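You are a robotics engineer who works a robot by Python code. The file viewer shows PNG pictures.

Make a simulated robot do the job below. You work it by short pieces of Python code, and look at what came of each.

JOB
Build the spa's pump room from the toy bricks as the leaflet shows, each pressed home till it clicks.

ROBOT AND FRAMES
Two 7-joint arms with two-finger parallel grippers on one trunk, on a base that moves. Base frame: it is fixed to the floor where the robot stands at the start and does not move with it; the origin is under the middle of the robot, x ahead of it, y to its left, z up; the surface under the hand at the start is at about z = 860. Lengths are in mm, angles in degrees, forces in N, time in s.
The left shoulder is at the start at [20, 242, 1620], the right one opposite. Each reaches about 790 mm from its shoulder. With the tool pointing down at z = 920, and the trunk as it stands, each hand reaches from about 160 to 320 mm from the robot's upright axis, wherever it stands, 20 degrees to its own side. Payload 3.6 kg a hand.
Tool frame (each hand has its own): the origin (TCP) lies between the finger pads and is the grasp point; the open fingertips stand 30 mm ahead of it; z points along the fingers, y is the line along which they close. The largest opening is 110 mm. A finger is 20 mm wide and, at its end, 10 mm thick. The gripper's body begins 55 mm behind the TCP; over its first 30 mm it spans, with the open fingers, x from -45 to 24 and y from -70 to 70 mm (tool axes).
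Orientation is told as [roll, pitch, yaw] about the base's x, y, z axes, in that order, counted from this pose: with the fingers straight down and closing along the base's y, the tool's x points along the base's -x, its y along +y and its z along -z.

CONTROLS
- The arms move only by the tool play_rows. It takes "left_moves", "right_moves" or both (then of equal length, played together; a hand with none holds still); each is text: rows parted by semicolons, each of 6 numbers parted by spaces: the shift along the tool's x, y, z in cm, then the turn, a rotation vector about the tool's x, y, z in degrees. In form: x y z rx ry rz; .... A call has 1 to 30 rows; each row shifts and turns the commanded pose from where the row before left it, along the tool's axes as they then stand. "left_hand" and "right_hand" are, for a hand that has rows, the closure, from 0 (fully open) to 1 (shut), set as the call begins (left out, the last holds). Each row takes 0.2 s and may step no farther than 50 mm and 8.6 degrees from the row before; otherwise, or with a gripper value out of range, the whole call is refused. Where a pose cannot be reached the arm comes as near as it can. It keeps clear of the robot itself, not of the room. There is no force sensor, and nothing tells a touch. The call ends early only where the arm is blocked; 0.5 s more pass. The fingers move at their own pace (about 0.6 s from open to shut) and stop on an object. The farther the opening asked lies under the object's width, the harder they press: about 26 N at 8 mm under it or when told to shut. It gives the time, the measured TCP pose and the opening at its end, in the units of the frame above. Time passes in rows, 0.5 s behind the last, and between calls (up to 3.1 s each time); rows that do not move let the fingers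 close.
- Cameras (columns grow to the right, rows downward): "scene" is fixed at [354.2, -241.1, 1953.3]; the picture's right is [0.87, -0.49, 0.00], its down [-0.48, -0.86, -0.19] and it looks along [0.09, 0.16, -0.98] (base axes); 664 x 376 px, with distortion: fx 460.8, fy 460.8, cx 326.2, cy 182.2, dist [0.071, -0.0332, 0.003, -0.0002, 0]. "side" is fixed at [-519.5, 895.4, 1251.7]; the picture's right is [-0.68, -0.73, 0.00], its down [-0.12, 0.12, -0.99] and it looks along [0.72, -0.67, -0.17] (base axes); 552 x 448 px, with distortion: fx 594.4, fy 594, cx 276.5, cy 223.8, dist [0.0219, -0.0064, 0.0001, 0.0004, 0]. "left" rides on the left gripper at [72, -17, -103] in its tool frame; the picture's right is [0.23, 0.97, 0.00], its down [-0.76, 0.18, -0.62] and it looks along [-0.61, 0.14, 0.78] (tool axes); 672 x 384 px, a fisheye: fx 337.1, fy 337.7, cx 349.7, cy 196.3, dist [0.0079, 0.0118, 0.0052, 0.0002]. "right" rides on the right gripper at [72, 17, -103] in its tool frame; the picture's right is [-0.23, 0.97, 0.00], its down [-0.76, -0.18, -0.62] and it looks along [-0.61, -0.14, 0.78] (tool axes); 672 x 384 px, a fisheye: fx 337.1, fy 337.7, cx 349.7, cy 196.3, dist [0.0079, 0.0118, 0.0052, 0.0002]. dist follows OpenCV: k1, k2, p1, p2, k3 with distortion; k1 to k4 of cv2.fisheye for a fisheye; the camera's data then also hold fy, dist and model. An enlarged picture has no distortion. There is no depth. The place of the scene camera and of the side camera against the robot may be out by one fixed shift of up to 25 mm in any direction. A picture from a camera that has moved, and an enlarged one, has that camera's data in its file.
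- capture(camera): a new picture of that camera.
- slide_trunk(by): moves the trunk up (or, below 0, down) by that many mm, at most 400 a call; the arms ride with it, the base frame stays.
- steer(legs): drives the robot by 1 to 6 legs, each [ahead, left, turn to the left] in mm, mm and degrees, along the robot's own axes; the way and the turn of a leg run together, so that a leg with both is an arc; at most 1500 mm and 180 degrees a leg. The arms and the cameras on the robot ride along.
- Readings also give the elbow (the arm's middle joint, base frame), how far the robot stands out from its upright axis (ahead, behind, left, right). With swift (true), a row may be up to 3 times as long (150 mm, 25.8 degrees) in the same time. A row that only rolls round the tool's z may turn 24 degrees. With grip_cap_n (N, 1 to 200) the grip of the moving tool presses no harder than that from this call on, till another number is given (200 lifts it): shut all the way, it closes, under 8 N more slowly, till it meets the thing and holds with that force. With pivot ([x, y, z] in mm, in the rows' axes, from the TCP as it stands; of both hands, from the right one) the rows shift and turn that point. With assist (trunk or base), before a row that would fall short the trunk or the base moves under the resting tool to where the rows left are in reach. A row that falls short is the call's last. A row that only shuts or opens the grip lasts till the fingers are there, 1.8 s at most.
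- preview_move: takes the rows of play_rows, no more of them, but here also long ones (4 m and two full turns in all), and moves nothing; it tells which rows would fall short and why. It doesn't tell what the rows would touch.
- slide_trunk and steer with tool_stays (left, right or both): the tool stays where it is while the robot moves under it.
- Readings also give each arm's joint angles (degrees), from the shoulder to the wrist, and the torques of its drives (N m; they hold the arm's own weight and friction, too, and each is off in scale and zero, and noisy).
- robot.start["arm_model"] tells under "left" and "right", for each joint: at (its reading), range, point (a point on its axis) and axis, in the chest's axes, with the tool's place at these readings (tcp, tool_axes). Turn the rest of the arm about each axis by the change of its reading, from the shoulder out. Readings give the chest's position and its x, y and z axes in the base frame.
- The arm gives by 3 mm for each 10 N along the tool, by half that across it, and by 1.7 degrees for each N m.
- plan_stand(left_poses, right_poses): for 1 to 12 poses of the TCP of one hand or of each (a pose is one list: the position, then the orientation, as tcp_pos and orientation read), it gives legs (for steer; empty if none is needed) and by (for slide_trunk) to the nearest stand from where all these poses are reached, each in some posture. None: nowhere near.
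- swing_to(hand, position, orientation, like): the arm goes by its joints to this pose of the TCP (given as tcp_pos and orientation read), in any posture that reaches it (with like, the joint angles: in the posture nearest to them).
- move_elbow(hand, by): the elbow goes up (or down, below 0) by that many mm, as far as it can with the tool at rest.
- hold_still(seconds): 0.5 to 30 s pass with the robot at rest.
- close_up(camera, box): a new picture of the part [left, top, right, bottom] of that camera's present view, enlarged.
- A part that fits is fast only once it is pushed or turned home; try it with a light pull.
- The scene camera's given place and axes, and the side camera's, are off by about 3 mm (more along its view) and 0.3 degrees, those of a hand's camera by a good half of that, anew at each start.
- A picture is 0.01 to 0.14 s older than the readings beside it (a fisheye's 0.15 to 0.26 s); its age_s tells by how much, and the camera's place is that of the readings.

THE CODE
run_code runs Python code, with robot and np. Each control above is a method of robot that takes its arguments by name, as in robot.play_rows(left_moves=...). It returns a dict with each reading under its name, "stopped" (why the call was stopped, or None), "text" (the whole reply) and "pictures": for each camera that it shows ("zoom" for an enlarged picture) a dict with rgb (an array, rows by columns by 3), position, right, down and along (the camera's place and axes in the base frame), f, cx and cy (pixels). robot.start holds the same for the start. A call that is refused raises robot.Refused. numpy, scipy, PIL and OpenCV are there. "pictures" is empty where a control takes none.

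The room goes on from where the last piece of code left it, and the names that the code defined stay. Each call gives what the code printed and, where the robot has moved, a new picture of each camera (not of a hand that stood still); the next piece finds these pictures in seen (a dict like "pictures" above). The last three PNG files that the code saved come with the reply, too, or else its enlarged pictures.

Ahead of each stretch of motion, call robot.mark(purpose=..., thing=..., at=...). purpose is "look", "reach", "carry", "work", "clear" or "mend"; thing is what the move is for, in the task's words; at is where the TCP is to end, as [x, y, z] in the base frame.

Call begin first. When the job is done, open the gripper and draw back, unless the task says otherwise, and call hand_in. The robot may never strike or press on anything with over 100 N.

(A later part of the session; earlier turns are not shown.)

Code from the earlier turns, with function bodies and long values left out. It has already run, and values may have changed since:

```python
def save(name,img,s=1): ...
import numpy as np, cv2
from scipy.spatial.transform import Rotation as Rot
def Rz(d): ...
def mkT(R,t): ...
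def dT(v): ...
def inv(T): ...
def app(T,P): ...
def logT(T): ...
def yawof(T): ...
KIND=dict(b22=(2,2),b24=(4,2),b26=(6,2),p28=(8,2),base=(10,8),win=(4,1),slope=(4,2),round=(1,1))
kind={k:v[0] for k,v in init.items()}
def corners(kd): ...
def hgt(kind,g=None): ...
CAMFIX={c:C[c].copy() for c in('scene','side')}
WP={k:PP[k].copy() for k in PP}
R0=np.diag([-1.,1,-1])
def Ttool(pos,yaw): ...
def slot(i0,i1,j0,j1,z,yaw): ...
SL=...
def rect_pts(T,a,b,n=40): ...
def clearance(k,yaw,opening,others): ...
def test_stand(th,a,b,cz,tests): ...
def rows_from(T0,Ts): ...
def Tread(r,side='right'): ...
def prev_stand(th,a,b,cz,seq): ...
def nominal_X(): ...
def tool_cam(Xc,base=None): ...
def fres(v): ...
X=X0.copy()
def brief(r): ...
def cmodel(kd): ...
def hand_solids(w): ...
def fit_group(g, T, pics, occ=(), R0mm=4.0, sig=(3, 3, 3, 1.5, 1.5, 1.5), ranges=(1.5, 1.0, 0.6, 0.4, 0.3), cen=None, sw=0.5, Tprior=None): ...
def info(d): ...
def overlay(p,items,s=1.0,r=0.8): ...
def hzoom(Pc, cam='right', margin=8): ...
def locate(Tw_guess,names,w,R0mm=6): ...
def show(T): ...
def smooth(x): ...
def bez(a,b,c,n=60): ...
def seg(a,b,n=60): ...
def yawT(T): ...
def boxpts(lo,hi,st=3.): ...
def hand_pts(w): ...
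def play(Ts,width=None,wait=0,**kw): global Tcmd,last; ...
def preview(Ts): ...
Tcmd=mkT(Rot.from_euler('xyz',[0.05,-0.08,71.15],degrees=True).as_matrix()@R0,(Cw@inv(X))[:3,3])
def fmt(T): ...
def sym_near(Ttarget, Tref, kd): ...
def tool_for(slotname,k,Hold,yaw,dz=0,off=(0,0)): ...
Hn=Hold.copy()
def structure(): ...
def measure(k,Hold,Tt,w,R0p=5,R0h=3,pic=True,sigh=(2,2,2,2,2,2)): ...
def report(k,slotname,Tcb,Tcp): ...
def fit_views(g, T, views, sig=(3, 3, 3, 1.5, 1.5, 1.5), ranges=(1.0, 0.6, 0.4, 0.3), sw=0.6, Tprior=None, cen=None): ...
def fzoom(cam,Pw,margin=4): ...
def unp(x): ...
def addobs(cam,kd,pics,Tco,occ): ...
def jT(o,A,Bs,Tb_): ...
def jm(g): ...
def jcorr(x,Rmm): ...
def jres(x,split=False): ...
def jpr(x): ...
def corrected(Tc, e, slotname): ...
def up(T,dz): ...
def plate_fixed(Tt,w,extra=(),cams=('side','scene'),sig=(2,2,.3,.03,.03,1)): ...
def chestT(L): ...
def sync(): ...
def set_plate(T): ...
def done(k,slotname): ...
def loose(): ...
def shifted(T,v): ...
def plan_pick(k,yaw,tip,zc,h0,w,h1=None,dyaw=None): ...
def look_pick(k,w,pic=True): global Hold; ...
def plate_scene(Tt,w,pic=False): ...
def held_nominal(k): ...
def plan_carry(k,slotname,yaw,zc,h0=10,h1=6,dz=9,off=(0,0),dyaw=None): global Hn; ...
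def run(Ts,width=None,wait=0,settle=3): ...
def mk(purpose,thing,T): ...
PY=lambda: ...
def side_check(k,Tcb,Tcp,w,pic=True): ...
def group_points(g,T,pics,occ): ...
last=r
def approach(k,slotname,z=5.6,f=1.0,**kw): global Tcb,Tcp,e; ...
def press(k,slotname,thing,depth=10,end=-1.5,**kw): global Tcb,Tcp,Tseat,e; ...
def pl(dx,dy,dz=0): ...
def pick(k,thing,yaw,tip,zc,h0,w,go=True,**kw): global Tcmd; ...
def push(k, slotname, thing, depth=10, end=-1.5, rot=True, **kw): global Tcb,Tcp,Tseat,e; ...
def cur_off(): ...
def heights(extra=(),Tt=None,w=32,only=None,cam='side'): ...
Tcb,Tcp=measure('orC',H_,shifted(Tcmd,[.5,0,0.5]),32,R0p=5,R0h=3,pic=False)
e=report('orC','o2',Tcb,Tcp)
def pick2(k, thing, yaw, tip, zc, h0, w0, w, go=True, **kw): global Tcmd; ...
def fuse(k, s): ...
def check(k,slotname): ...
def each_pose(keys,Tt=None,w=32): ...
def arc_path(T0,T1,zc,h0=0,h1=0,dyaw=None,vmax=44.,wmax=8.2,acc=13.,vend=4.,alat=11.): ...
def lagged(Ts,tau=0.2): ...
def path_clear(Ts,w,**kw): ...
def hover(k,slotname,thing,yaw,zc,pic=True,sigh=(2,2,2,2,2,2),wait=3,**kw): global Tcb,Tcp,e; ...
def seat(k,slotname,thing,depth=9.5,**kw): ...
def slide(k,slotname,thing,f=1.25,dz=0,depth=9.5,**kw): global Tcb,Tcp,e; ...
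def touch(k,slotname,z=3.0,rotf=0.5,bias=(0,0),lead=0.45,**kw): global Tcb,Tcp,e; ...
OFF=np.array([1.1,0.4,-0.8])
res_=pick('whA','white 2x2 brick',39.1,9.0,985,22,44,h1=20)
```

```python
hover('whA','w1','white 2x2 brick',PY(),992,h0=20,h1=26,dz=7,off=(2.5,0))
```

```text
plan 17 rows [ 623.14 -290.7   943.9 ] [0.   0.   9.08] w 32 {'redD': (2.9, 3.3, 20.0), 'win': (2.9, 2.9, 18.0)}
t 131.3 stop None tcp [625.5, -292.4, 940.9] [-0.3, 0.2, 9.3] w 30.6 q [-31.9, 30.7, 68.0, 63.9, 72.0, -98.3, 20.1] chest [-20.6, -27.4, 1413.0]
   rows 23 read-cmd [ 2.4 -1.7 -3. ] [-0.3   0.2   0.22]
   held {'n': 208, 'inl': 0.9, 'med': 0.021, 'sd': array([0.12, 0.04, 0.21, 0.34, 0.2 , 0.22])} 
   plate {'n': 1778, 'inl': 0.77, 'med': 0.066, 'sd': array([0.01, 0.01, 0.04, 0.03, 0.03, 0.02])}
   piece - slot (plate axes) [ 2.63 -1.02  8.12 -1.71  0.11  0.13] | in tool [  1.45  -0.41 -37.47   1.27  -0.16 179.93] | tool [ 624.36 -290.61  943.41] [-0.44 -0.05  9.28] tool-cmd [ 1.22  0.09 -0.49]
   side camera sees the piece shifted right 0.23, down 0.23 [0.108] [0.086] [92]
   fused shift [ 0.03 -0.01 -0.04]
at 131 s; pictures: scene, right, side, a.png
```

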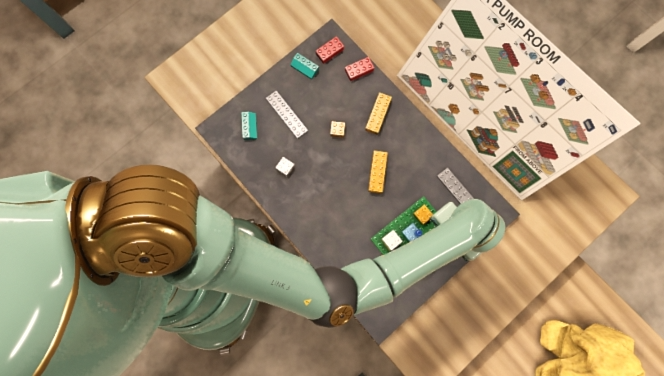

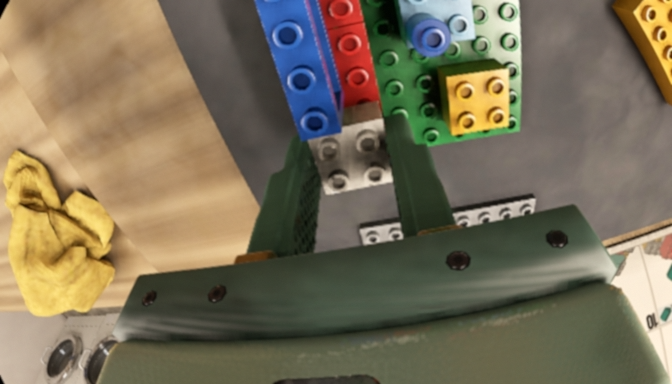

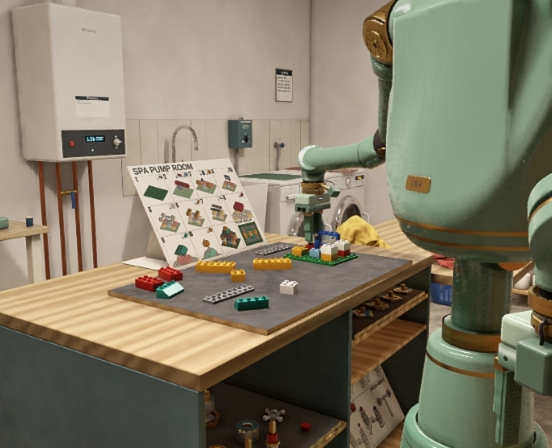

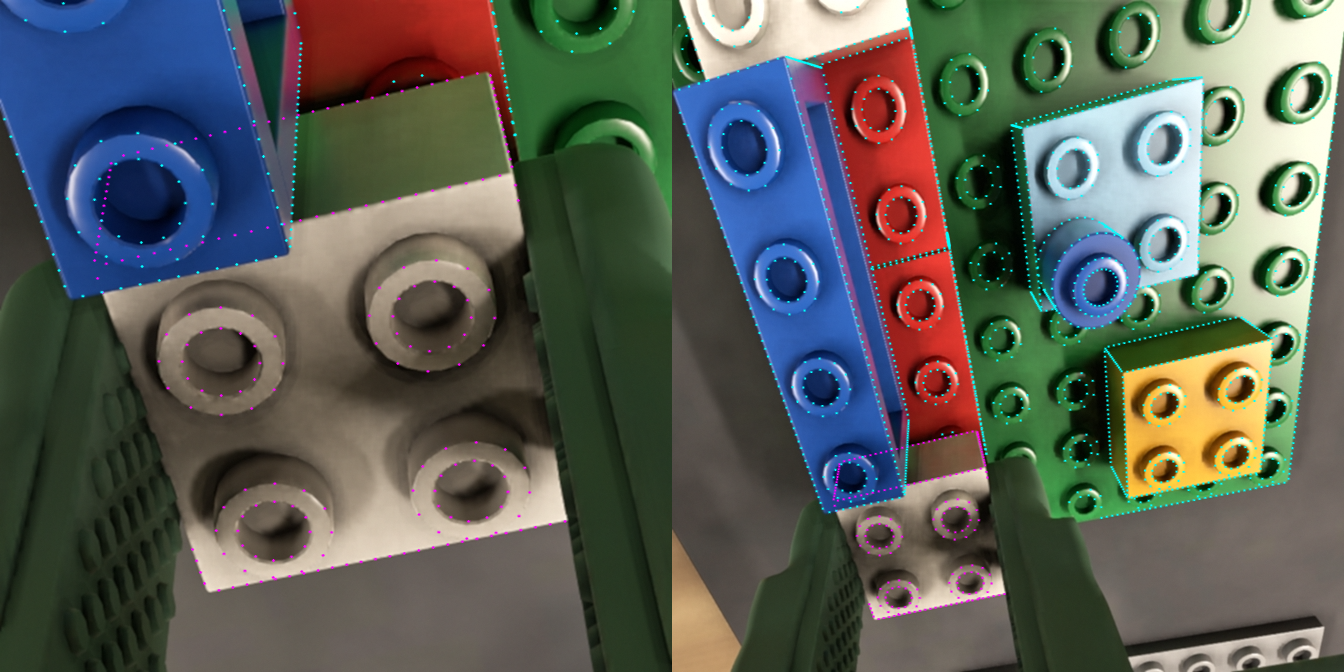

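```python
def measure(k,Hold,Tt,w,R0p=5,R0h=3,pic=True,sigh=None):
    Xi=inv(X);kd=kind[k];Tcb=Xi@Hold;Tcp=inv(Tt@X)@WP['plate'];g=structure();hs=(Xi,hand_solids(w))
    occ=[hs,(Tcb,cmodel(kd)[1])]
    P,_,_,_=group_points(g,Tcp,[dict(f=250,cx=350,cy=200,rgb=np.zeros((400,700,3)))],occ)
    Pc=app(Tcp,P);pp=[hzoom(Pc,margin=4)]
    uv=Pc[:,:2]/Pc[:,2:];mid=np.median(uv,axis=0)
    for m in(uv[:,0]<mid[0],uv[:,0]>=mid[0]):
        if m.sum()>20: pp.append(hzoom(Pc[m],margin=4))
    pp=[p for p in pp if p is not None]
    Tcp,dp=fit_group(g,Tcp,pp,occ,R0mm=R0p)
    pb=[hzoom(app(Tcb,corners(kd)),margin=10)]
    if KIND[kd][0]>=4:
        nx=KIND[kd][0]
        for s in(-1,1):
            cc=corners('b22')+[s*(nx*8-16),0,0];cc[:,2]*=(hgt(kd)+4)/23.;pb.append(hzoom(app(Tcb,cc),margin=8))
    pb=[p for p in pb if p is not None]
    ob=[hs]+[(Tcp@T,cmodel(q)[1]) for q,T in g[1:]]
    # the pads square the piece up: tight prior on its roll, turn and centring between the fingers
    A=mkT(R0,[0,0,0])@Hold;y=round(yawof(A)/90)*90;along=abs(np.cos(np.radians(y)))>.7
    Tpr=Xi@mkT(R0,[0,0,0])@mkT(Rot.from_euler('x',-0.05,degrees=True).as_matrix()@Rz(y),[A[0,3],-0.13,A[2,3]])
    sg=(2,.1,2,.08,1.5,.08) if along else (.1,2,2,1.5,.08,.08)
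    Tcb,db=fit_group([(kd,np.eye(4))],Tcb,pb,ob,R0mm=R0h,sig=sg,Tprior=Tpr)
    print('   held',info(db),'\n   plate',info(dp))
    if pic: save('a.png',np.hstack([overlay(pb[0],[(Tcb,db,(255,0,255)),(Tcp,dp,(0,255,255))]),overlay(pp[0],[(Tcb,db,(255,0,255)),(Tcp,dp,(0,255,255))],r=0.5)]),0.8)
    return Tcb,Tcp
Tcb,Tcp=measure('whA',shifted(Hn,[0,0,-0.8]),shifted(Tcmd,OFF),31.6,R0h=1.5,pic=False);e=report('whA','w1',Tcb,Tcp)
s=side_check('whA',Tcb,Tcp,31.6);print(fuse('whA',s))
```

```text
held {'n': 170, 'inl': 0.6, 'med': 0.088, 'sd': array([0.14, 0.05, 0.26, 0.08, 0.24, 0.08])} 
   plate {'n': 1778, 'inl': 0.77, 'med': 0.066, 'sd': array([0.01, 0.01, 0.04, 0.03, 0.03, 0.02])}
   piece - slot (plate axes) [ 2.58 -0.73  8.13 -0.51  0.08  0.22] | in tool [   1.39   -0.12  -37.41    0.08   -0.11 -179.97] | tool [ 624.38 -290.61  943.36] [-0.44 -0.03  9.28] tool-cmd [ 1.24  0.09 -0.54]
   side camera sees the piece shifted right 0.18, down 0.46 [0.108] [0.116] [92]
[ 0.142 -0.032 -0.233]
at 131 s; pictures: b.png
```

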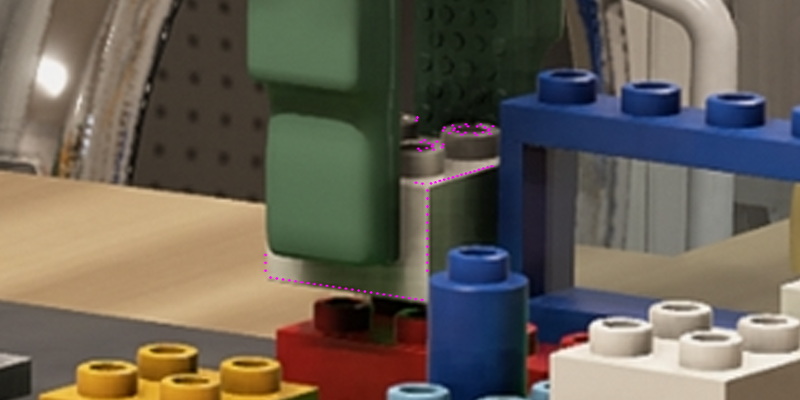

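```python
import inspect
_m_tight=measure
def measure(k,Hold,Tt,w,R0p=5,R0h=3,pic=True,sigh=None):
    Xi=inv(X);kd=kind[k];Tcb=Xi@Hold;Tcp=inv(Tt@X)@WP['plate'];g=structure();hs=(Xi,hand_solids(w))
    occ=[hs,(Tcb,cmodel(kd)[1])]
    P,_,_,_=group_points(g,Tcp,[dict(f=250,cx=350,cy=200,rgb=np.zeros((400,700,3)))],occ)
    Pc=app(Tcp,P);pp=[hzoom(Pc,margin=4)]
    uv=Pc[:,:2]/Pc[:,2:];mid=np.median(uv,axis=0)
    for m in(uv[:,0]<mid[0],uv[:,0]>=mid[0]):
        if m.sum()>20: pp.append(hzoom(Pc[m],margin=4))
    pp=[p for p in pp if p is not None]
    Tcp,dp=fit_group(g,Tcp,pp,occ,R0mm=R0p)
    pb=[hzoom(app(Tcb,corners(kd)),margin=10)]
    if KIND[kd][0]>=4:
        nx=KIND[kd][0]
        for s in(-1,1):
            cc=corners('b22')+[s*(nx*8-16),0,0];cc[:,2]*=(hgt(kd)+4)/23.;pb.append(hzoom(app(Tcb,cc),margin=8))
    pb=[p for p in pb if p is not None]
    ob=[hs]+[(Tcp@T,cmodel(q)[1]) for q,T in g[1:]]
    Tcb,db=fit_group([(kd,np.eye(4))],Tcb,pb,ob,R0mm=R0h,sig=(2,2,2,1.5,1.5,1))
    print('   held',info(db),'\n   plate',info(dp))
    if pic: save('a.png',np.hstack([overlay(pb[0],[(Tcb,db,(255,0,255)),(Tcp,dp,(0,255,255))]),overlay(pp[0],[(Tcb,db,(255,0,255)),(Tcp,dp,(0,255,255))],r=0.5)]),0.8)
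    return Tcb,Tcp
Tcb,Tcp=measure('whA',X@Tcb,shifted(Tcmd,OFF),31.6,R0h=1.0);e=report('whA','w1',Tcb,Tcp)
s=side_check('whA',Tcb,Tcp,31.6);print(fuse('whA',s))
```

```text
held {'n': 167, 'inl': 0.9, 'med': 0.022, 'sd': array([0.12, 0.05, 0.22, 0.33, 0.2 , 0.22])} 
   plate {'n': 1778, 'inl': 0.77, 'med': 0.066, 'sd': array([0.01, 0.01, 0.04, 0.03, 0.03, 0.02])}
   piece - slot (plate axes) [ 2.65 -1.02  8.01 -1.67  0.12  0.14] | in tool [  1.47  -0.41 -37.54   1.23  -0.15 179.95] | tool [ 624.38 -290.61  943.36] [-0.44 -0.03  9.28] tool-cmd [ 1.24  0.09 -0.54]
   side camera sees the piece shifted right 0.24, down 0.14 [0.108] [0.1] [92]
[-0.018  0.004  0.03 ]
at 131 s; pictures: a.png, b.png
```

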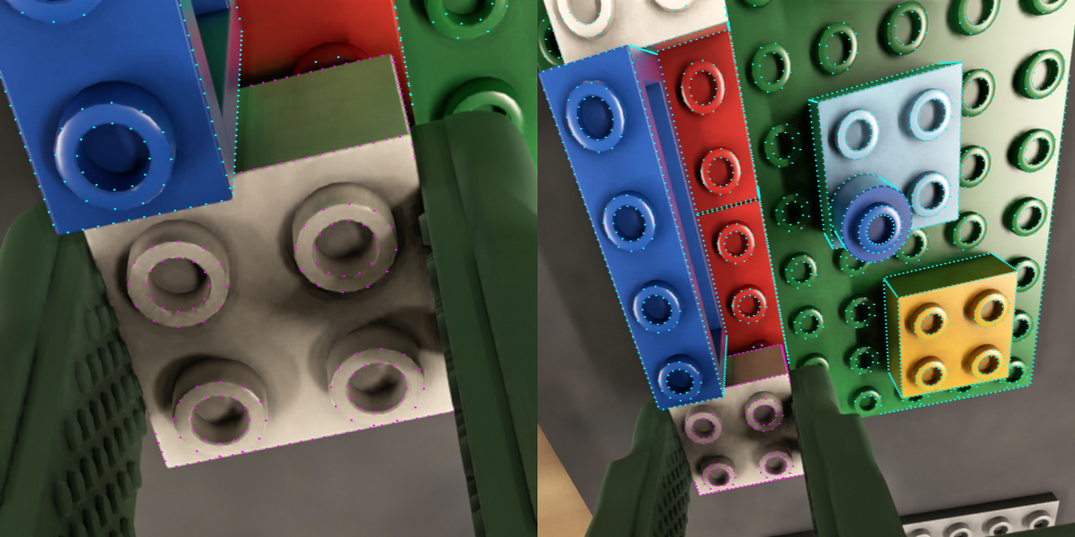

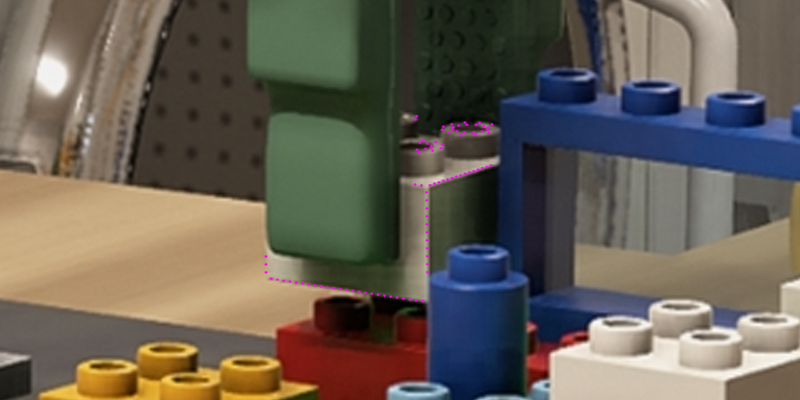

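```python
e[3]=-1.45;e[4:]=0
approach('whA','w1',z=5.7,f=0.8,pic=False)
s=side_check('whA',Tcb,Tcp,31.6);print(fuse('whA',s))
```

```text
t 132.4 stop None tcp [622.2, -292.3, 939.5] [1.3, -0.1, 9.4] w 30.6 q [-32.0, 30.3, 68.8, 63.4, 73.4, -98.0, 18.5] chest [-20.6, -27.4, 1413.0]
   rows 5 read-cmd [ 1.1 -1.1 -2.1] [-0.15 -0.1   0.32]
   held {'n': 163, 'inl': 0.92, 'med': 0.016, 'sd': array([0.12, 0.05, 0.21, 0.35, 0.2 , 0.22])} 
   plate {'n': 1731, 'inl': 0.76, 'med': 0.07, 'sd': array([0.01, 0.01, 0.04, 0.02, 0.03, 0.02])}
   piece - slot (plate axes) [ 0.18  0.12  5.9   0.1  -0.19  0.14] | in tool [  1.47  -0.43 -37.51   1.34  -0.15 179.91] | tool [ 621.76 -291.1   941.22] [ 1.44 -0.33  9.31] tool-cmd [ 0.69  0.08 -0.38]
   side camera sees the piece shifted right 0.15, down -0.08 [0.107] [0.075] [82]
[-0.104  0.018  0.169]
at 132 s; pictures: scene, side, b.png
```

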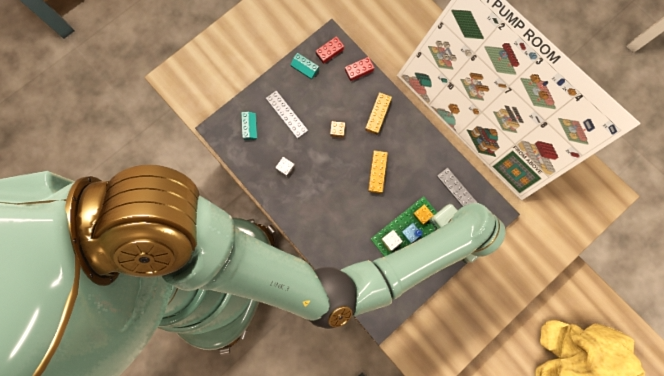

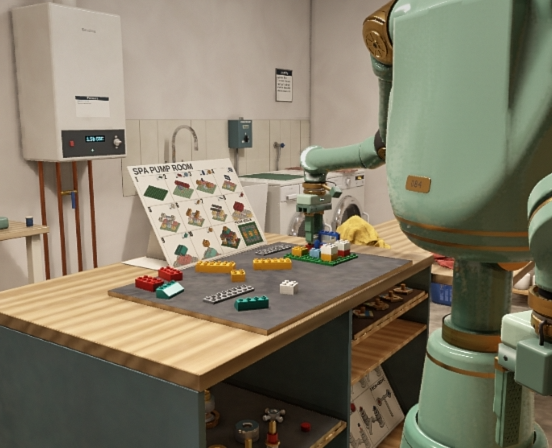

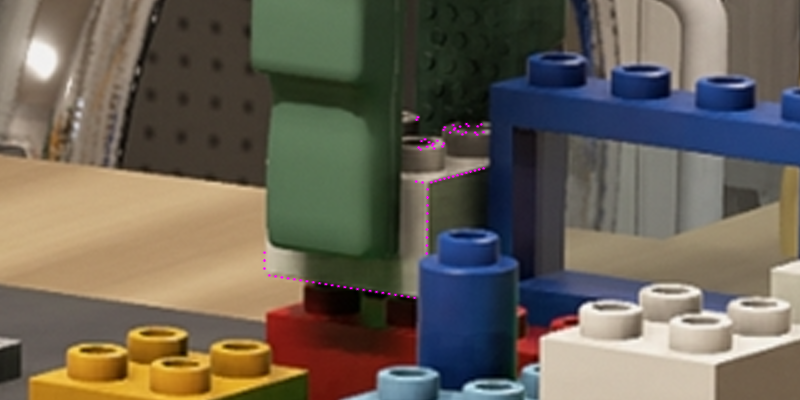

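```python
e[:2]=0
seat('whA','w1','white 2x2 brick')
```

```text
t 133.7 stop None tcp [622.7, -292.6, 936.7] [1.3, -0.2, 9.3] w 30.6 q [-31.8, 30.2, 68.6, 63.2, 72.9, -97.4, 18.3] chest [-20.5, -27.5, 1413.0]
   rows 6 read-cmd [ 1.6 -1.4 -2. ] [-0.15 -0.2   0.22]
   held {'n': 159, 'inl': 0.92, 'med': 0.016, 'sd': array([0.12, 0.05, 0.21, 0.35, 0.21, 0.22])} 
   plate {'n': 1723, 'inl': 0.76, 'med': 0.07, 'sd': array([0.01, 0.01, 0.04, 0.02, 0.03, 0.02])}
   piece - slot (plate axes) [ 0.06  0.13  3.66 -0.1  -0.34 -0.03] | in tool [  1.46  -0.44 -37.5    1.35  -0.16 179.9 ] | tool [ 621.51 -290.99  938.97] [ 1.25 -0.5   9.15] tool-cmd [0.44 0.19 0.27]
   side camera sees the piece shifted right 0.10, down 0.15 [0.103] [0.073] [79]
   entered True [0.07 0.13 3.65]
t 136.0 stop None tcp [623.4, -291.0, 934.2] [1.0, 0.1, 9.3] w 30.6 q [-31.3, 30.7, 67.9, 61.7, 72.4, -96.7, 17.8] chest [-21.6, -27.2, 1415.0]
   rows 11 read-cmd [2.1 0.2 0.7] [-0.53 -0.19  0.22]
   torques [-3.96, 8.49, 2.51, 3.03, 0.16, -0.11, 0.03]
   held {'n': 156, 'inl': 0.87, 'med': 0.016, 'sd': array([0.13, 0.05, 0.23, 0.35, 0.22, 0.22])} 
   plate {'n': 1662, 'inl': 0.75, 'med': 0.073, 'sd': array([0.01, 0.01, 0.04, 0.03, 0.03, 0.02])}
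   piece - slot (plate axes) [ 0.12  0.08 -0.07 -0.17 -0.06 -0.01] | in tool [  1.54  -0.41 -37.51   1.17  -0.03 179.85] | tool [ 621.74 -290.87  935.26] [ 1.   -0.09  9.22] tool-cmd [0.48 0.33 1.72]
   side camera sees the piece shifted right 0.18, down -0.09 [0.105] [0.064] [53]
   heights {'plate': (-0.0, 770), 'lb': (0.02, 126), 'redD': (-0.08, 19), 'redC': (-0.0, 24), 'rnd': (-0.2, 100), 'orA': (-0.02, 206), 'orC': (0.34, 49), 'win': (0.01, 233), 'whD': (-0.03, 195), 'whC': (-0.02, 208), 'whA': (-0.04, 53)}
at 136 s; pictures: scene, right, side, b.png
```

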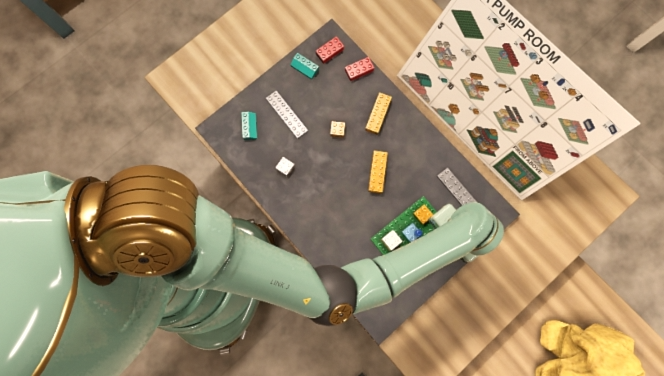

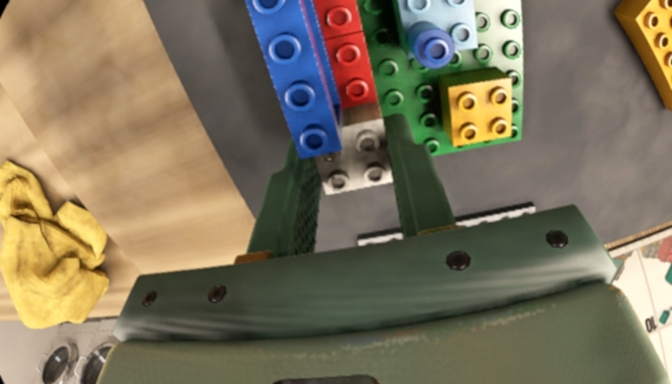

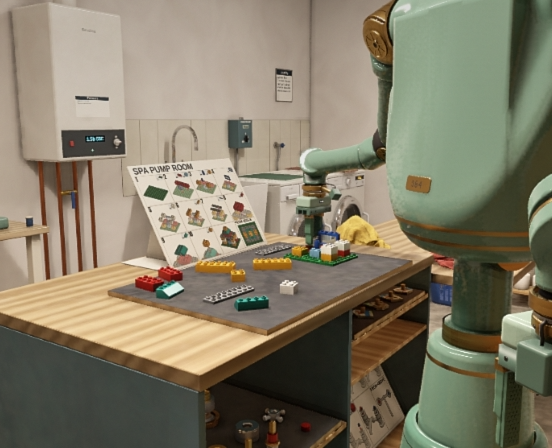

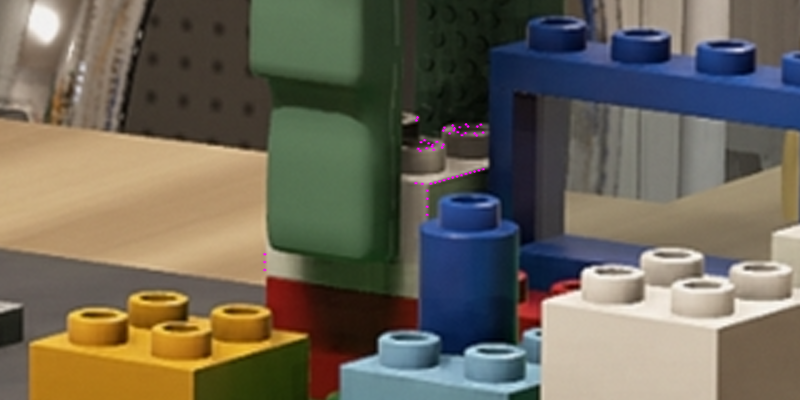

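```python
done('whA','w1')
pick('whB','',26.8,9.2,1003,44,44,go=False,h1=20)
```

```text
plan 18 rows [390.07  27.24 912.22] [ 0.   0.  26.8] {'whA': (5.6, 5.6, 1.6), 'redD': (7.9, 7.9, 0.0), 'whB': (6.2, 5.1, 17.9), 'win': (7.6, 7.4, 2.9)}
at 136 s; pictures: none, as the robot has not moved
```

```python
res_=pick('whB','white 2x2 brick',26.8,9.2,1003,44,44,h1=20)
set_plate(res_[0])
_=plan_carry('whB','w3',PY(),978,h0=12,h1=16,dz=7)
```

```text
plan 18 rows [390.07  27.24 912.22] [ 0.   0.  26.8] {'whA': (5.6, 5.6, 1.6), 'redD': (7.9, 7.9, 0.0), 'whB': (6.2, 5.1, 17.9), 'win': (7.6, 7.4, 2.9)}
t 141.0 stop None tcp [392.9, 26.7, 910.3] [-0.2, 0.0, 26.7] w 44.6 q [-25.5, 9.0, 18.8, 113.0, 51.0, -109.2, 66.2] chest [-20.8, -28.5, 1415.5]
   rows 23 read-cmd [ 2.8 -0.5 -1.9] [-0.2  0.  -0.1]
   pick {'n': 288, 'inl': 0.88, 'med': 0.024, 'sd': array([0.07, 0.03, 0.14, 0.15, 0.14, 0.1 ])} in tool [ -0.4    0.09 -37.95   0.    -0.01 179.97] tool-cmd [ 1.5   0.49 -2.05]
   plate by scene {'n': 3768, 'inl': 0.89, 'med': 0.14, 'sd': array([0.03, 0.03, 0.05, 0.02, 0.02, 0.03])} moved [-0.    0.35  0.01  0.01 -0.    0.17]
plan 15 rows [ 612.2  -227.14  943.57] [0.   0.   9.25] w 32 {'orA': (2.9, 3.3, 18.0)}
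at 141 s; pictures: scene, right, side, a.png
```

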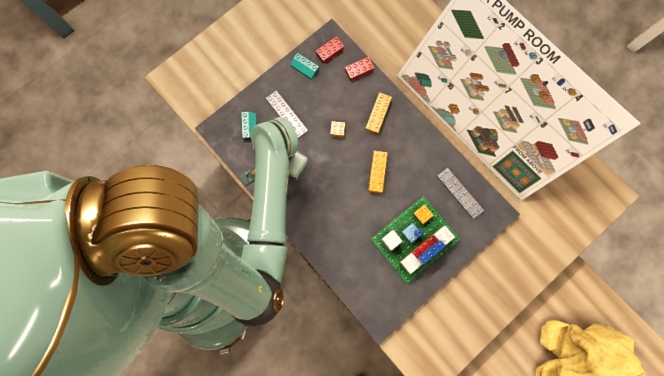

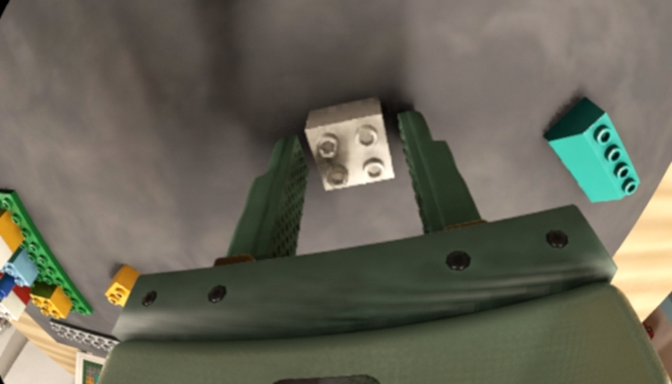

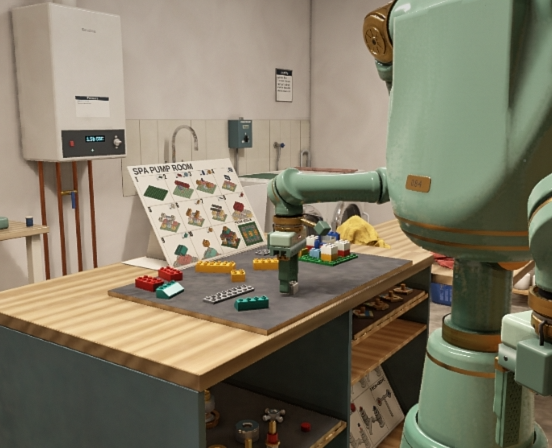

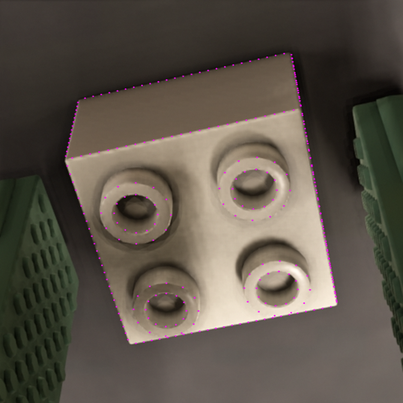

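```python
hover('whB','w3','white 2x2 brick',PY(),978,h0=12,h1=16,dz=7,pic=False)
if np.abs(e[3:5]).max()<1 and np.hypot(*e[:2])<2: seat('whB','w3','white 2x2 brick')
```

```text
plan 15 rows [ 612.2  -227.14  943.57] [0.   0.   9.25] w 32 {'orA': (2.9, 3.3, 18.0)}
t 145.6 stop None tcp [614.5, -230.5, 941.2] [-0.1, -0.2, 9.6] w 30.5 q [-31.4, 27.9, 60.7, 75.4, 72.6, -100.5, 32.3] chest [-20.6, -28.6, 1415.5]
   rows 21 read-cmd [ 2.3 -3.4 -2.4] [-0.1  -0.2   0.35]
   held {'n': 215, 'inl': 0.91, 'med': 0.02, 'sd': array([0.09, 0.04, 0.17, 0.25, 0.15, 0.18])} 
   plate {'n': 2181, 'inl': 0.83, 'med': 0.067, 'sd': array([0.01, 0.01, 0.03, 0.03, 0.03, 0.02])}
   piece - slot (plate axes) [-0.04 -1.87  7.34 -0.17 -0.35  0.37] | in tool [  -0.27   -0.11  -37.61   -0.02   -0.12 -179.99] | tool [ 613.08 -228.43  942.77] [-0.19 -0.47  9.61] tool-cmd [ 0.88 -1.3  -0.8 ]
   side camera sees the piece shifted right 0.16, down -0.02 [0.118] [0.082] [159]
   fused shift [-0.08  0.02  0.13]
t 147.4 stop None tcp [614.1, -227.1, 937.9] [-0.1, -0.1, 9.1] w 30.5 q [-30.8, 27.9, 60.2, 74.7, 72.2, -100.1, 32.5] chest [-20.7, -28.7, 1415.5]
   rows 7 read-cmd [ 2.  -1.4 -1.3] [-0.1  -0.25  0.02]
   held {'n': 215, 'inl': 0.89, 'med': 0.022, 'sd': array([0.09, 0.04, 0.17, 0.25, 0.15, 0.18])} 
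   plate {'n': 2214, 'inl': 0.81, 'med': 0.072, 'sd': array([0.01, 0.02, 0.03, 0.03, 0.03, 0.02])}
   piece - slot (plate axes) [-0.    0.15  3.24 -0.16 -0.16 -0.17] | in tool [ -0.24  -0.14 -37.71   0.03  -0.12 179.99] | tool [ 612.89 -226.43  938.78] [-0.13 -0.29  9.09] tool-cmd [ 0.78 -0.72 -0.45]
   side camera sees the piece shifted right 0.15, down -0.15 [0.117] [0.069] [158]
   entered True [-0.1   0.17  3.4 ]
t 149.5 stop None tcp [615.7, -227.6, 933.4] [-0.1, -0.1, 9.3] w 30.5 q [-30.6, 28.0, 59.8, 73.9, 71.7, -99.2, 31.8] chest [-21.2, -28.2, 1415.4]
   rows 10 read-cmd [ 3.5 -1.8 -1.1] [-0.23 -0.39  0.22]
   torques [-3.74, 8.63, 3.5, 2.88, -0.1, -0.24, 0.02]
   held {'n': 215, 'inl': 0.88, 'med': 0.024, 'sd': array([0.09, 0.05, 0.18, 0.25, 0.17, 0.19])} 
   plate {'n': 2181, 'inl': 0.82, 'med': 0.07, 'sd': array([0.01, 0.02, 0.03, 0.03, 0.03, 0.02])}
   piece - slot (plate axes) [-0.13  0.16  0.08 -0.13 -0.   -0.07] | in tool [  -0.4    -0.08  -37.46    0.01   -0.28 -179.98] | tool [ 612.94 -226.48  935.36] [-0.12 -0.28  9.16] tool-cmd [ 0.73 -0.7   0.87]
   side camera sees the piece shifted right 0.04, down 0.14 [0.116] [0.096] [117]
   heights {'plate': (-0.02, 770), 'lb': (0.0, 126), 'redD': (-0.03, 18), 'redC': (-0.0, 24), 'rnd': (-0.1, 100), 'orA': (0.3, 43), 'orC': (0.32, 49), 'win': (0.06, 233), 'whD': (-0.03, 195), 'whC': (-0.03, 208), 'whA': (-0.02, 113), 'whB': (-0.1, 107)}
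at 150 s; pictures: scene, right, side, b.png
```

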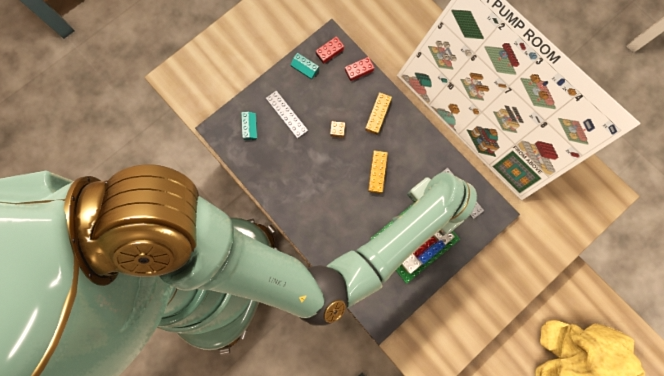

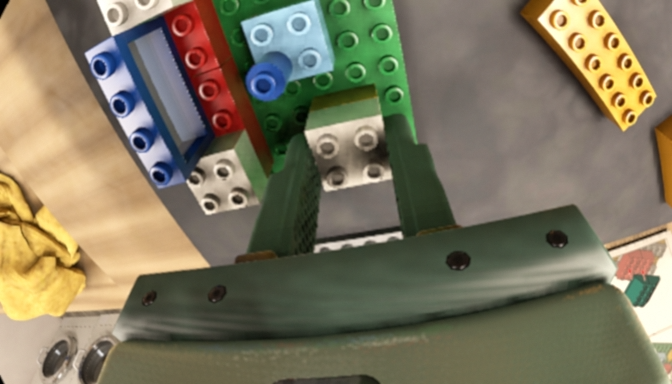

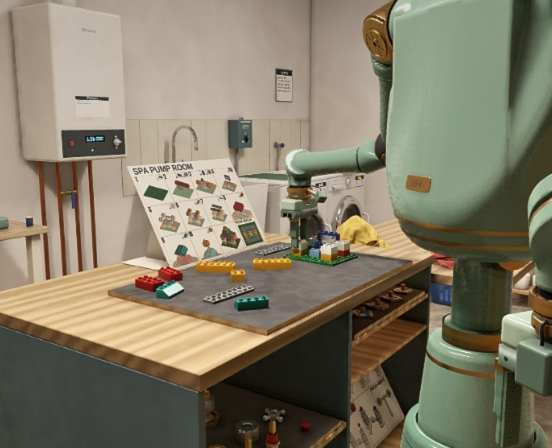

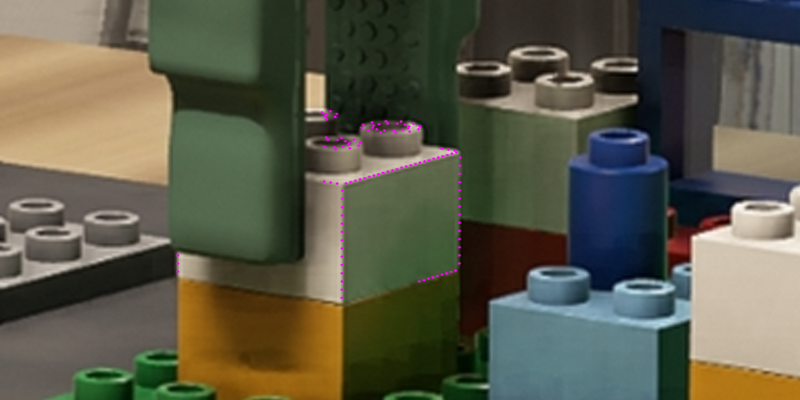

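```python
done('whB','w3');OFF=np.array([1.0,0.0,-0.9])
pick('longB','',52.6,9.2,978,22,44,go=False,h1=20)
res_=pick('longB','orange 2x6 brick',52.6,9.2,978,22,44,h1=20)
set_plate(res_[0])
_=plan_carry('longB','l2',PY()+90,1008,h0=15,h1=28,dz=7,off=(-2.6,0))
```

```text
plan 12 rows [574.04 -90.04 912.32] [ 0.   0.  52.6] {'whB': (5.1, 5.0, 1.6), 'orA': (8.7, 8.7, 0.0), 'longB': (6.2, 5.2, 11.9)}
plan 12 rows [574.04 -90.04 912.32] [ 0.   0.  52.6] {'whB': (5.1, 5.0, 1.6), 'orA': (8.7, 8.7, 0.0), 'longB': (6.2, 5.2, 11.9)}
t 153.3 stop None tcp [577.4, -91.8, 909.7] [0.0, 0.0, 52.6] w 43.5 q [-24.9, 26.6, 40.3, 85.3, 66.7, -98.5, 10.4] chest [-20.9, -29.0, 1416.0]
   rows 17 read-cmd [ 3.4 -1.8 -2.6] [0. 0. 0.]
   pick {'n': 483, 'inl': 0.88, 'med': 0.039, 'sd': array([0.04, 0.03, 0.12, 0.24, 0.12, 0.04])} in tool [  0.74   0.78 -38.53   0.14  -0.24 179.92] tool-cmd [ 1.14 -1.24 -1.58]
   plate by scene {'n': 3553, 'inl': 0.88, 'med': 0.135, 'sd': array([0.03, 0.03, 0.05, 0.02, 0.02, 0.03])} moved [ 0.12  0.63  0.01  0.   -0.    0.08]
plan 13 rows [ 519.88 -274.4   963.45] [ 0.    0.   99.34] w 32 {'whC': (2.9, 3.4, 16.0), 'whD': (2.9, 3.4, 16.0), 'win': (3.0, 2.6, 12.8)}
at 153 s; pictures: scene, right, side, a.png
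```

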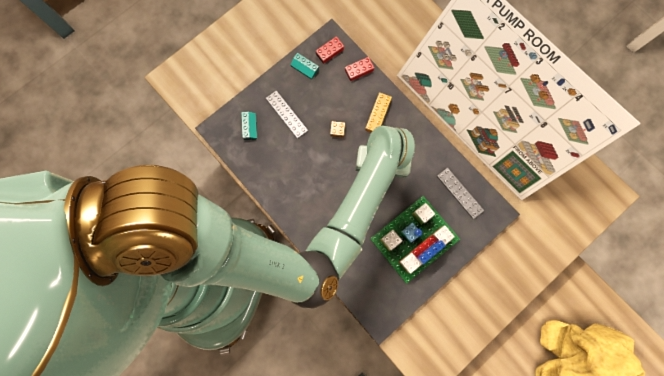

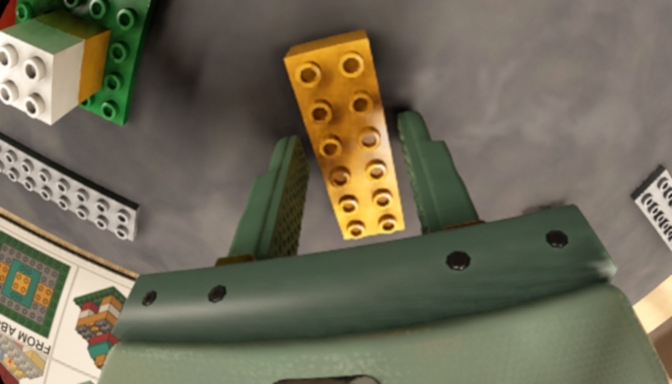

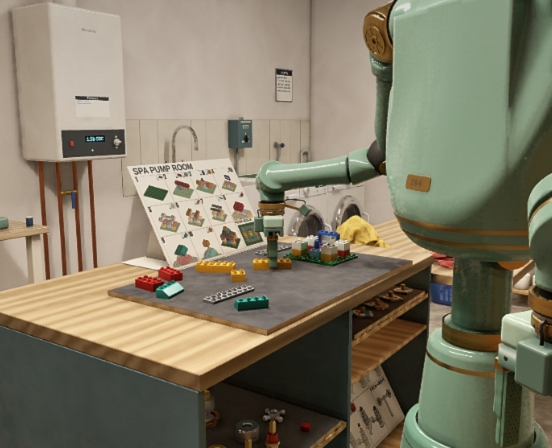

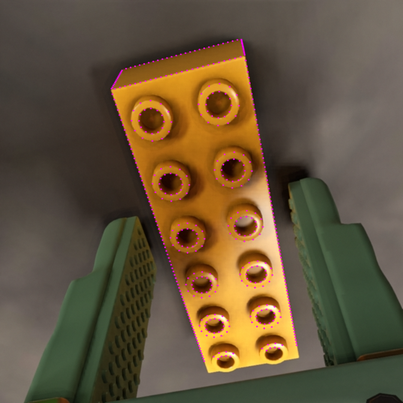

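```python
hover('longB','l2','orange 2x6 brick',PY()+90,1010,h0=15,h1=28,dz=7.5,off=(-3.0,0))
```

```text
plan 13 rows [ 519.49 -274.47  963.95] [ 0.    0.   99.34] w 32 {'whC': (3.4, 3.9, 16.0), 'whD': (3.4, 3.9, 16.0), 'win': (3.4, 3.0, 12.8)}
t 157.5 stop None tcp [522.7, -277.3, 960.3] [0.3, 0.2, 99.1] w 30.2 q [-47.1, 14.5, 63.1, 94.9, 78.7, -99.4, -55.2] chest [-21.3, -28.9, 1415.0]
   rows 19 read-cmd [ 3.2 -2.8 -3.6] [ 0.3   0.2  -0.24]
   held {'n': 445, 'inl': 0.73, 'med': 0.043, 'sd': array([0.03, 0.02, 0.09, 0.1 , 0.09, 0.04])} 
   plate {'n': 2147, 'inl': 0.83, 'med': 0.073, 'sd': array([0.02, 0.01, 0.03, 0.02, 0.03, 0.01])}
   piece - slot (plate axes) [-1.17 -1.23  7.55 -0.92  0.33 -0.34] | in tool [  0.9   -0.24 -38.24   0.14  -0.86 179.89] | tool [ 522.58 -275.5   962.81] [ 0.46  0.06 99.1 ] tool-cmd [ 3.1  -1.03 -1.14]
   side camera sees the piece shifted right 0.93, down 0.22 [0.117] [0.181] [421]
   fused shift [-0.02 -0.11  0.19]
at 158 s; pictures: scene, right, side, a.png
```

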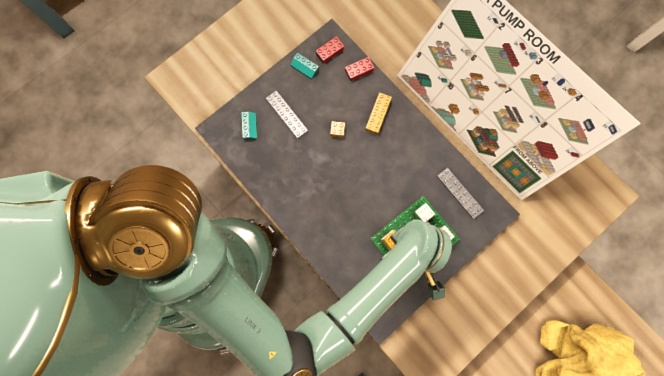

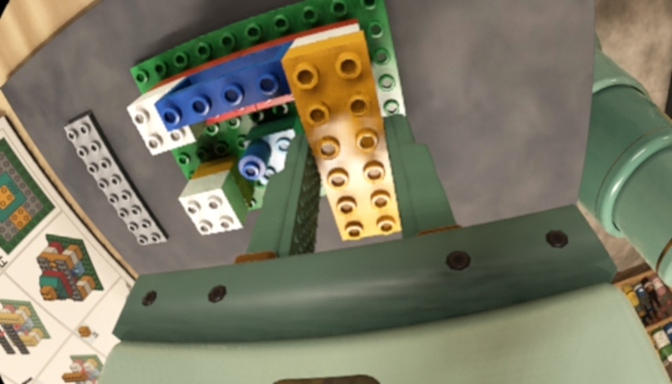

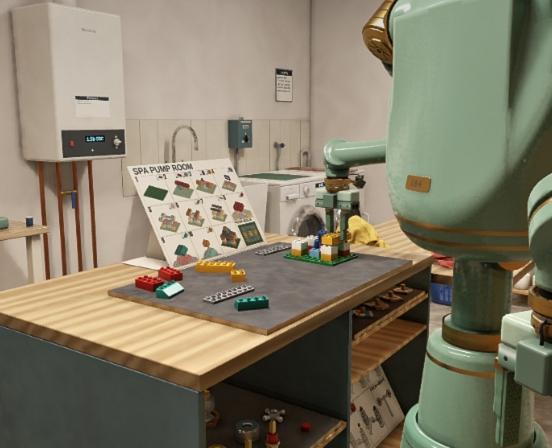

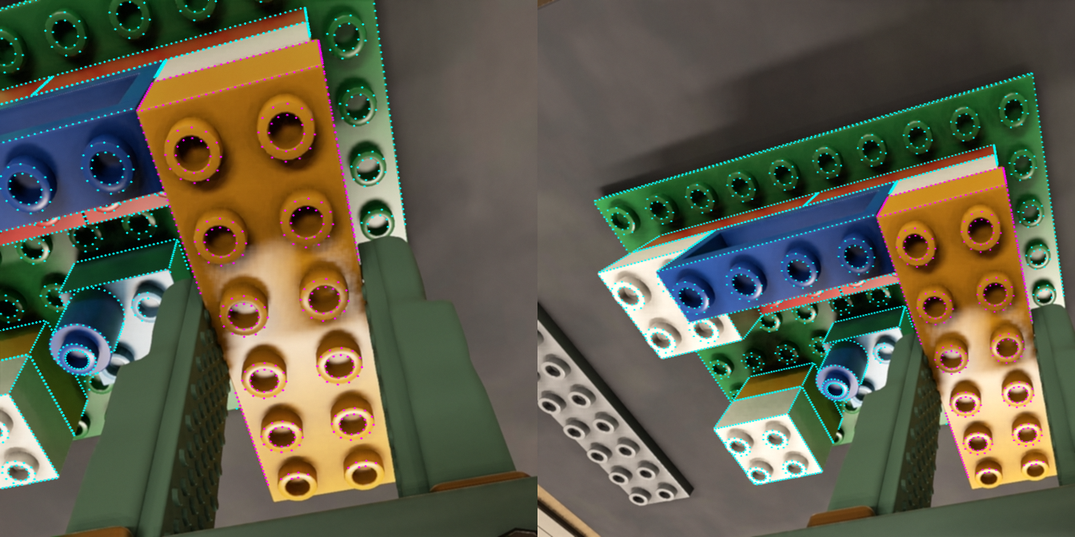

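```python
r=robot.hold_still(seconds=0.5);brief(r);last=r
Tcb,Tcp=measure('longB',X@Tcb,shifted(Tcmd,cur_off()),31.4,R0h=1,pic=False);e=report('longB','l2',Tcb,Tcp)
s=side_check('longB',Tcb,Tcp,31.6)
```

```text
t 158.0 stop None tcp [522.7, -277.3, 960.0] [0.4, 0.3, 99.6] w 30.2 q [-47.1, 14.5, 63.1, 94.9, 78.7, -99.3, -55.7] chest [-21.4, -28.9, 1415.0]
   held {'n': 447, 'inl': 0.74, 'med': 0.042, 'sd': array([0.03, 0.02, 0.09, 0.1 , 0.09, 0.04])} 
   plate {'n': 2153, 'inl': 0.83, 'med': 0.074, 'sd': array([0.02, 0.01, 0.03, 0.02, 0.03, 0.01])}
   piece - slot (plate axes) [-1.76 -1.9   7.01 -0.92  0.33 -0.09] | in tool [  0.89  -0.25 -38.27   0.15  -0.87 179.89] | tool [ 522.11 -276.25  962.31] [ 0.48  0.04 99.35] tool-cmd [ 2.62 -1.78 -1.64]
   side camera sees the piece shifted right 0.38, down 0.06 [0.116] [0.177] [423]
at 158 s; pictures: scene, side, b.png
```

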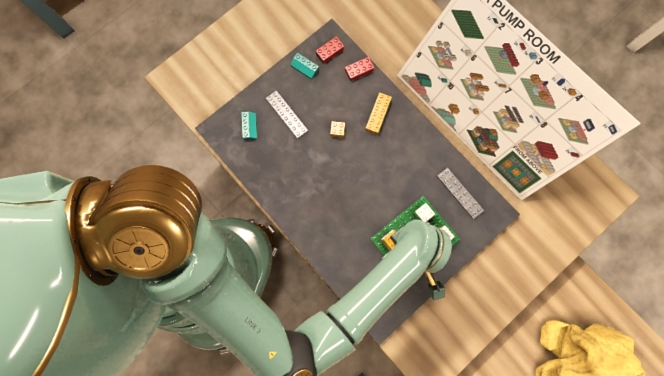

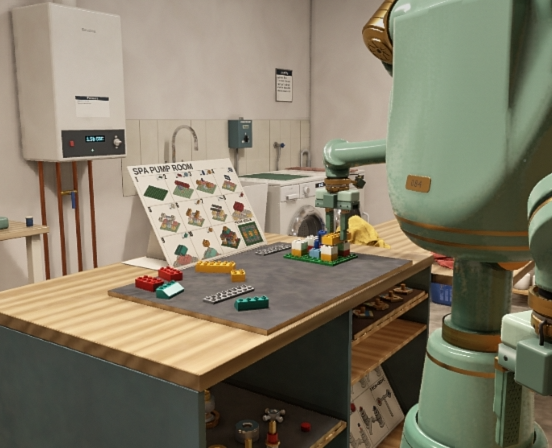

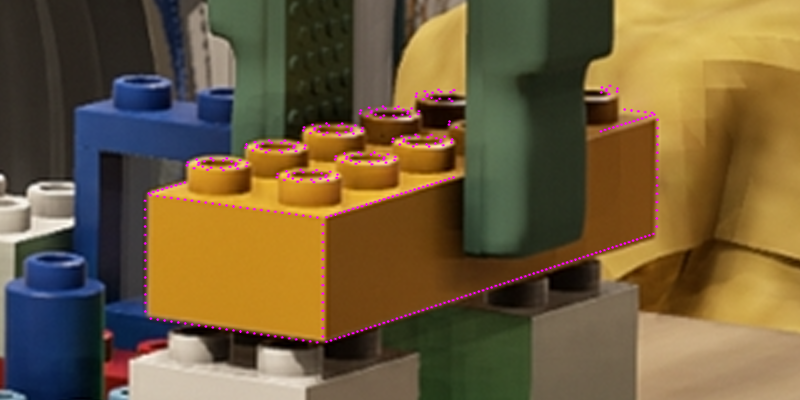

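```python
def joint(k,slotname,w,ws=4.0):
    # the held piece in the plate's frame from the hand camera and the side camera together
    Tb=inv(Tcp)@Tcb;Tt=WP['plate']@inv(Tcp)@inv(X);Tc=inv(CAMFIX['side']);kd=kind[k];g=structure()
    Pw=np.concatenate([app(WP['plate']@T,corners(q)) for q,T in g+[(kd,Tb)]]);p=[fzoom('side',Pw,2)]
    hs=(Tc@Tt,hand_solids(w))
    lo=[(Tc@WP[q],cmodel(kind[q])[1]) for q in loose() if q!=k and WP[q][0,3]>350 and WP[q][1,3]<80 and WP[q][0,3]<640]
    Tsp,d1,V1=fit_views(g,Tc@WP['plate'],[(np.eye(4),p,[hs,(Tc@WP['plate']@Tb,cmodel(kd)[1])]+lo,1)],sig=(1,1,.3,.02,.02,.3),ranges=(1.5,1,.7,.6),sw=0.3)
    occ=[hs]+lo+[(Tsp@T,cmodel(q)[1]) for q,T in g]
    pb=[hzoom(app(Tcb,corners(kd)),margin=10)];ob=[(inv(X),hand_solids(w))]+[(Tcp@T,cmodel(q)[1]) for q,T in g[1:]]
    T2,d2,V2=fit_views([(kd,np.eye(4))],Tb,[(Tcp,pb,ob,1),(Tsp,p,occ,ws)],ranges=(1.2,.9,.6,.5),sw=0.35)
    Tg=sym_near(SL[slotname],T2,kd)
    ej=np.r_[T2[:3,3]-Tg[:3,3],Rot.from_matrix(T2[:3,:3]@Tg[:3,:3].T).as_rotvec(degrees=True)]
    print('   joint',ej.round(2),d2);return ej
r=robot.hold_still(seconds=0.5);brief(r);last=r
Tcb,Tcp=measure('longB',X@Tcb,shifted(Tcmd,cur_off()),31.4,R0h=1,pic=False);e=report('longB','l2',Tcb,Tcp)
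s=side_check('longB',Tcb,Tcp,31.6);ej=joint('longB','l2',31.4)
```

```text
t 158.5 stop None tcp [522.7, -277.3, 960.1] [0.4, 0.3, 99.6] w 30.2 q [-47.1, 14.5, 63.1, 94.9, 78.7, -99.3, -55.7] chest [-21.4, -28.9, 1415.0]
   held {'n': 449, 'inl': 0.73, 'med': 0.043, 'sd': array([0.03, 0.02, 0.09, 0.1 , 0.09, 0.04])} 
   plate {'n': 2155, 'inl': 0.82, 'med': 0.073, 'sd': array([0.02, 0.01, 0.03, 0.02, 0.03, 0.01])}
   piece - slot (plate axes) [-1.66 -1.96  6.86 -0.94  0.33  0.13] | in tool [  0.89  -0.25 -38.27   0.15  -0.88 179.89] | tool [ 522.22 -276.27  962.15] [ 0.48  0.06 99.57] tool-cmd [ 2.74 -1.8  -1.8 ]
   side camera sees the piece shifted right 0.24, down -0.19 [0.117] [0.176] [423]
   joint [-1.71 -1.84  6.69 -0.28  0.2   0.28] {'n': [444, 423], 'med': [0.069, 0.082], 'sd': array([0.02, 0.03, 0.03, 0.11, 0.04, 0.04])}
at 159 s; pictures: scene, side, b.png
```

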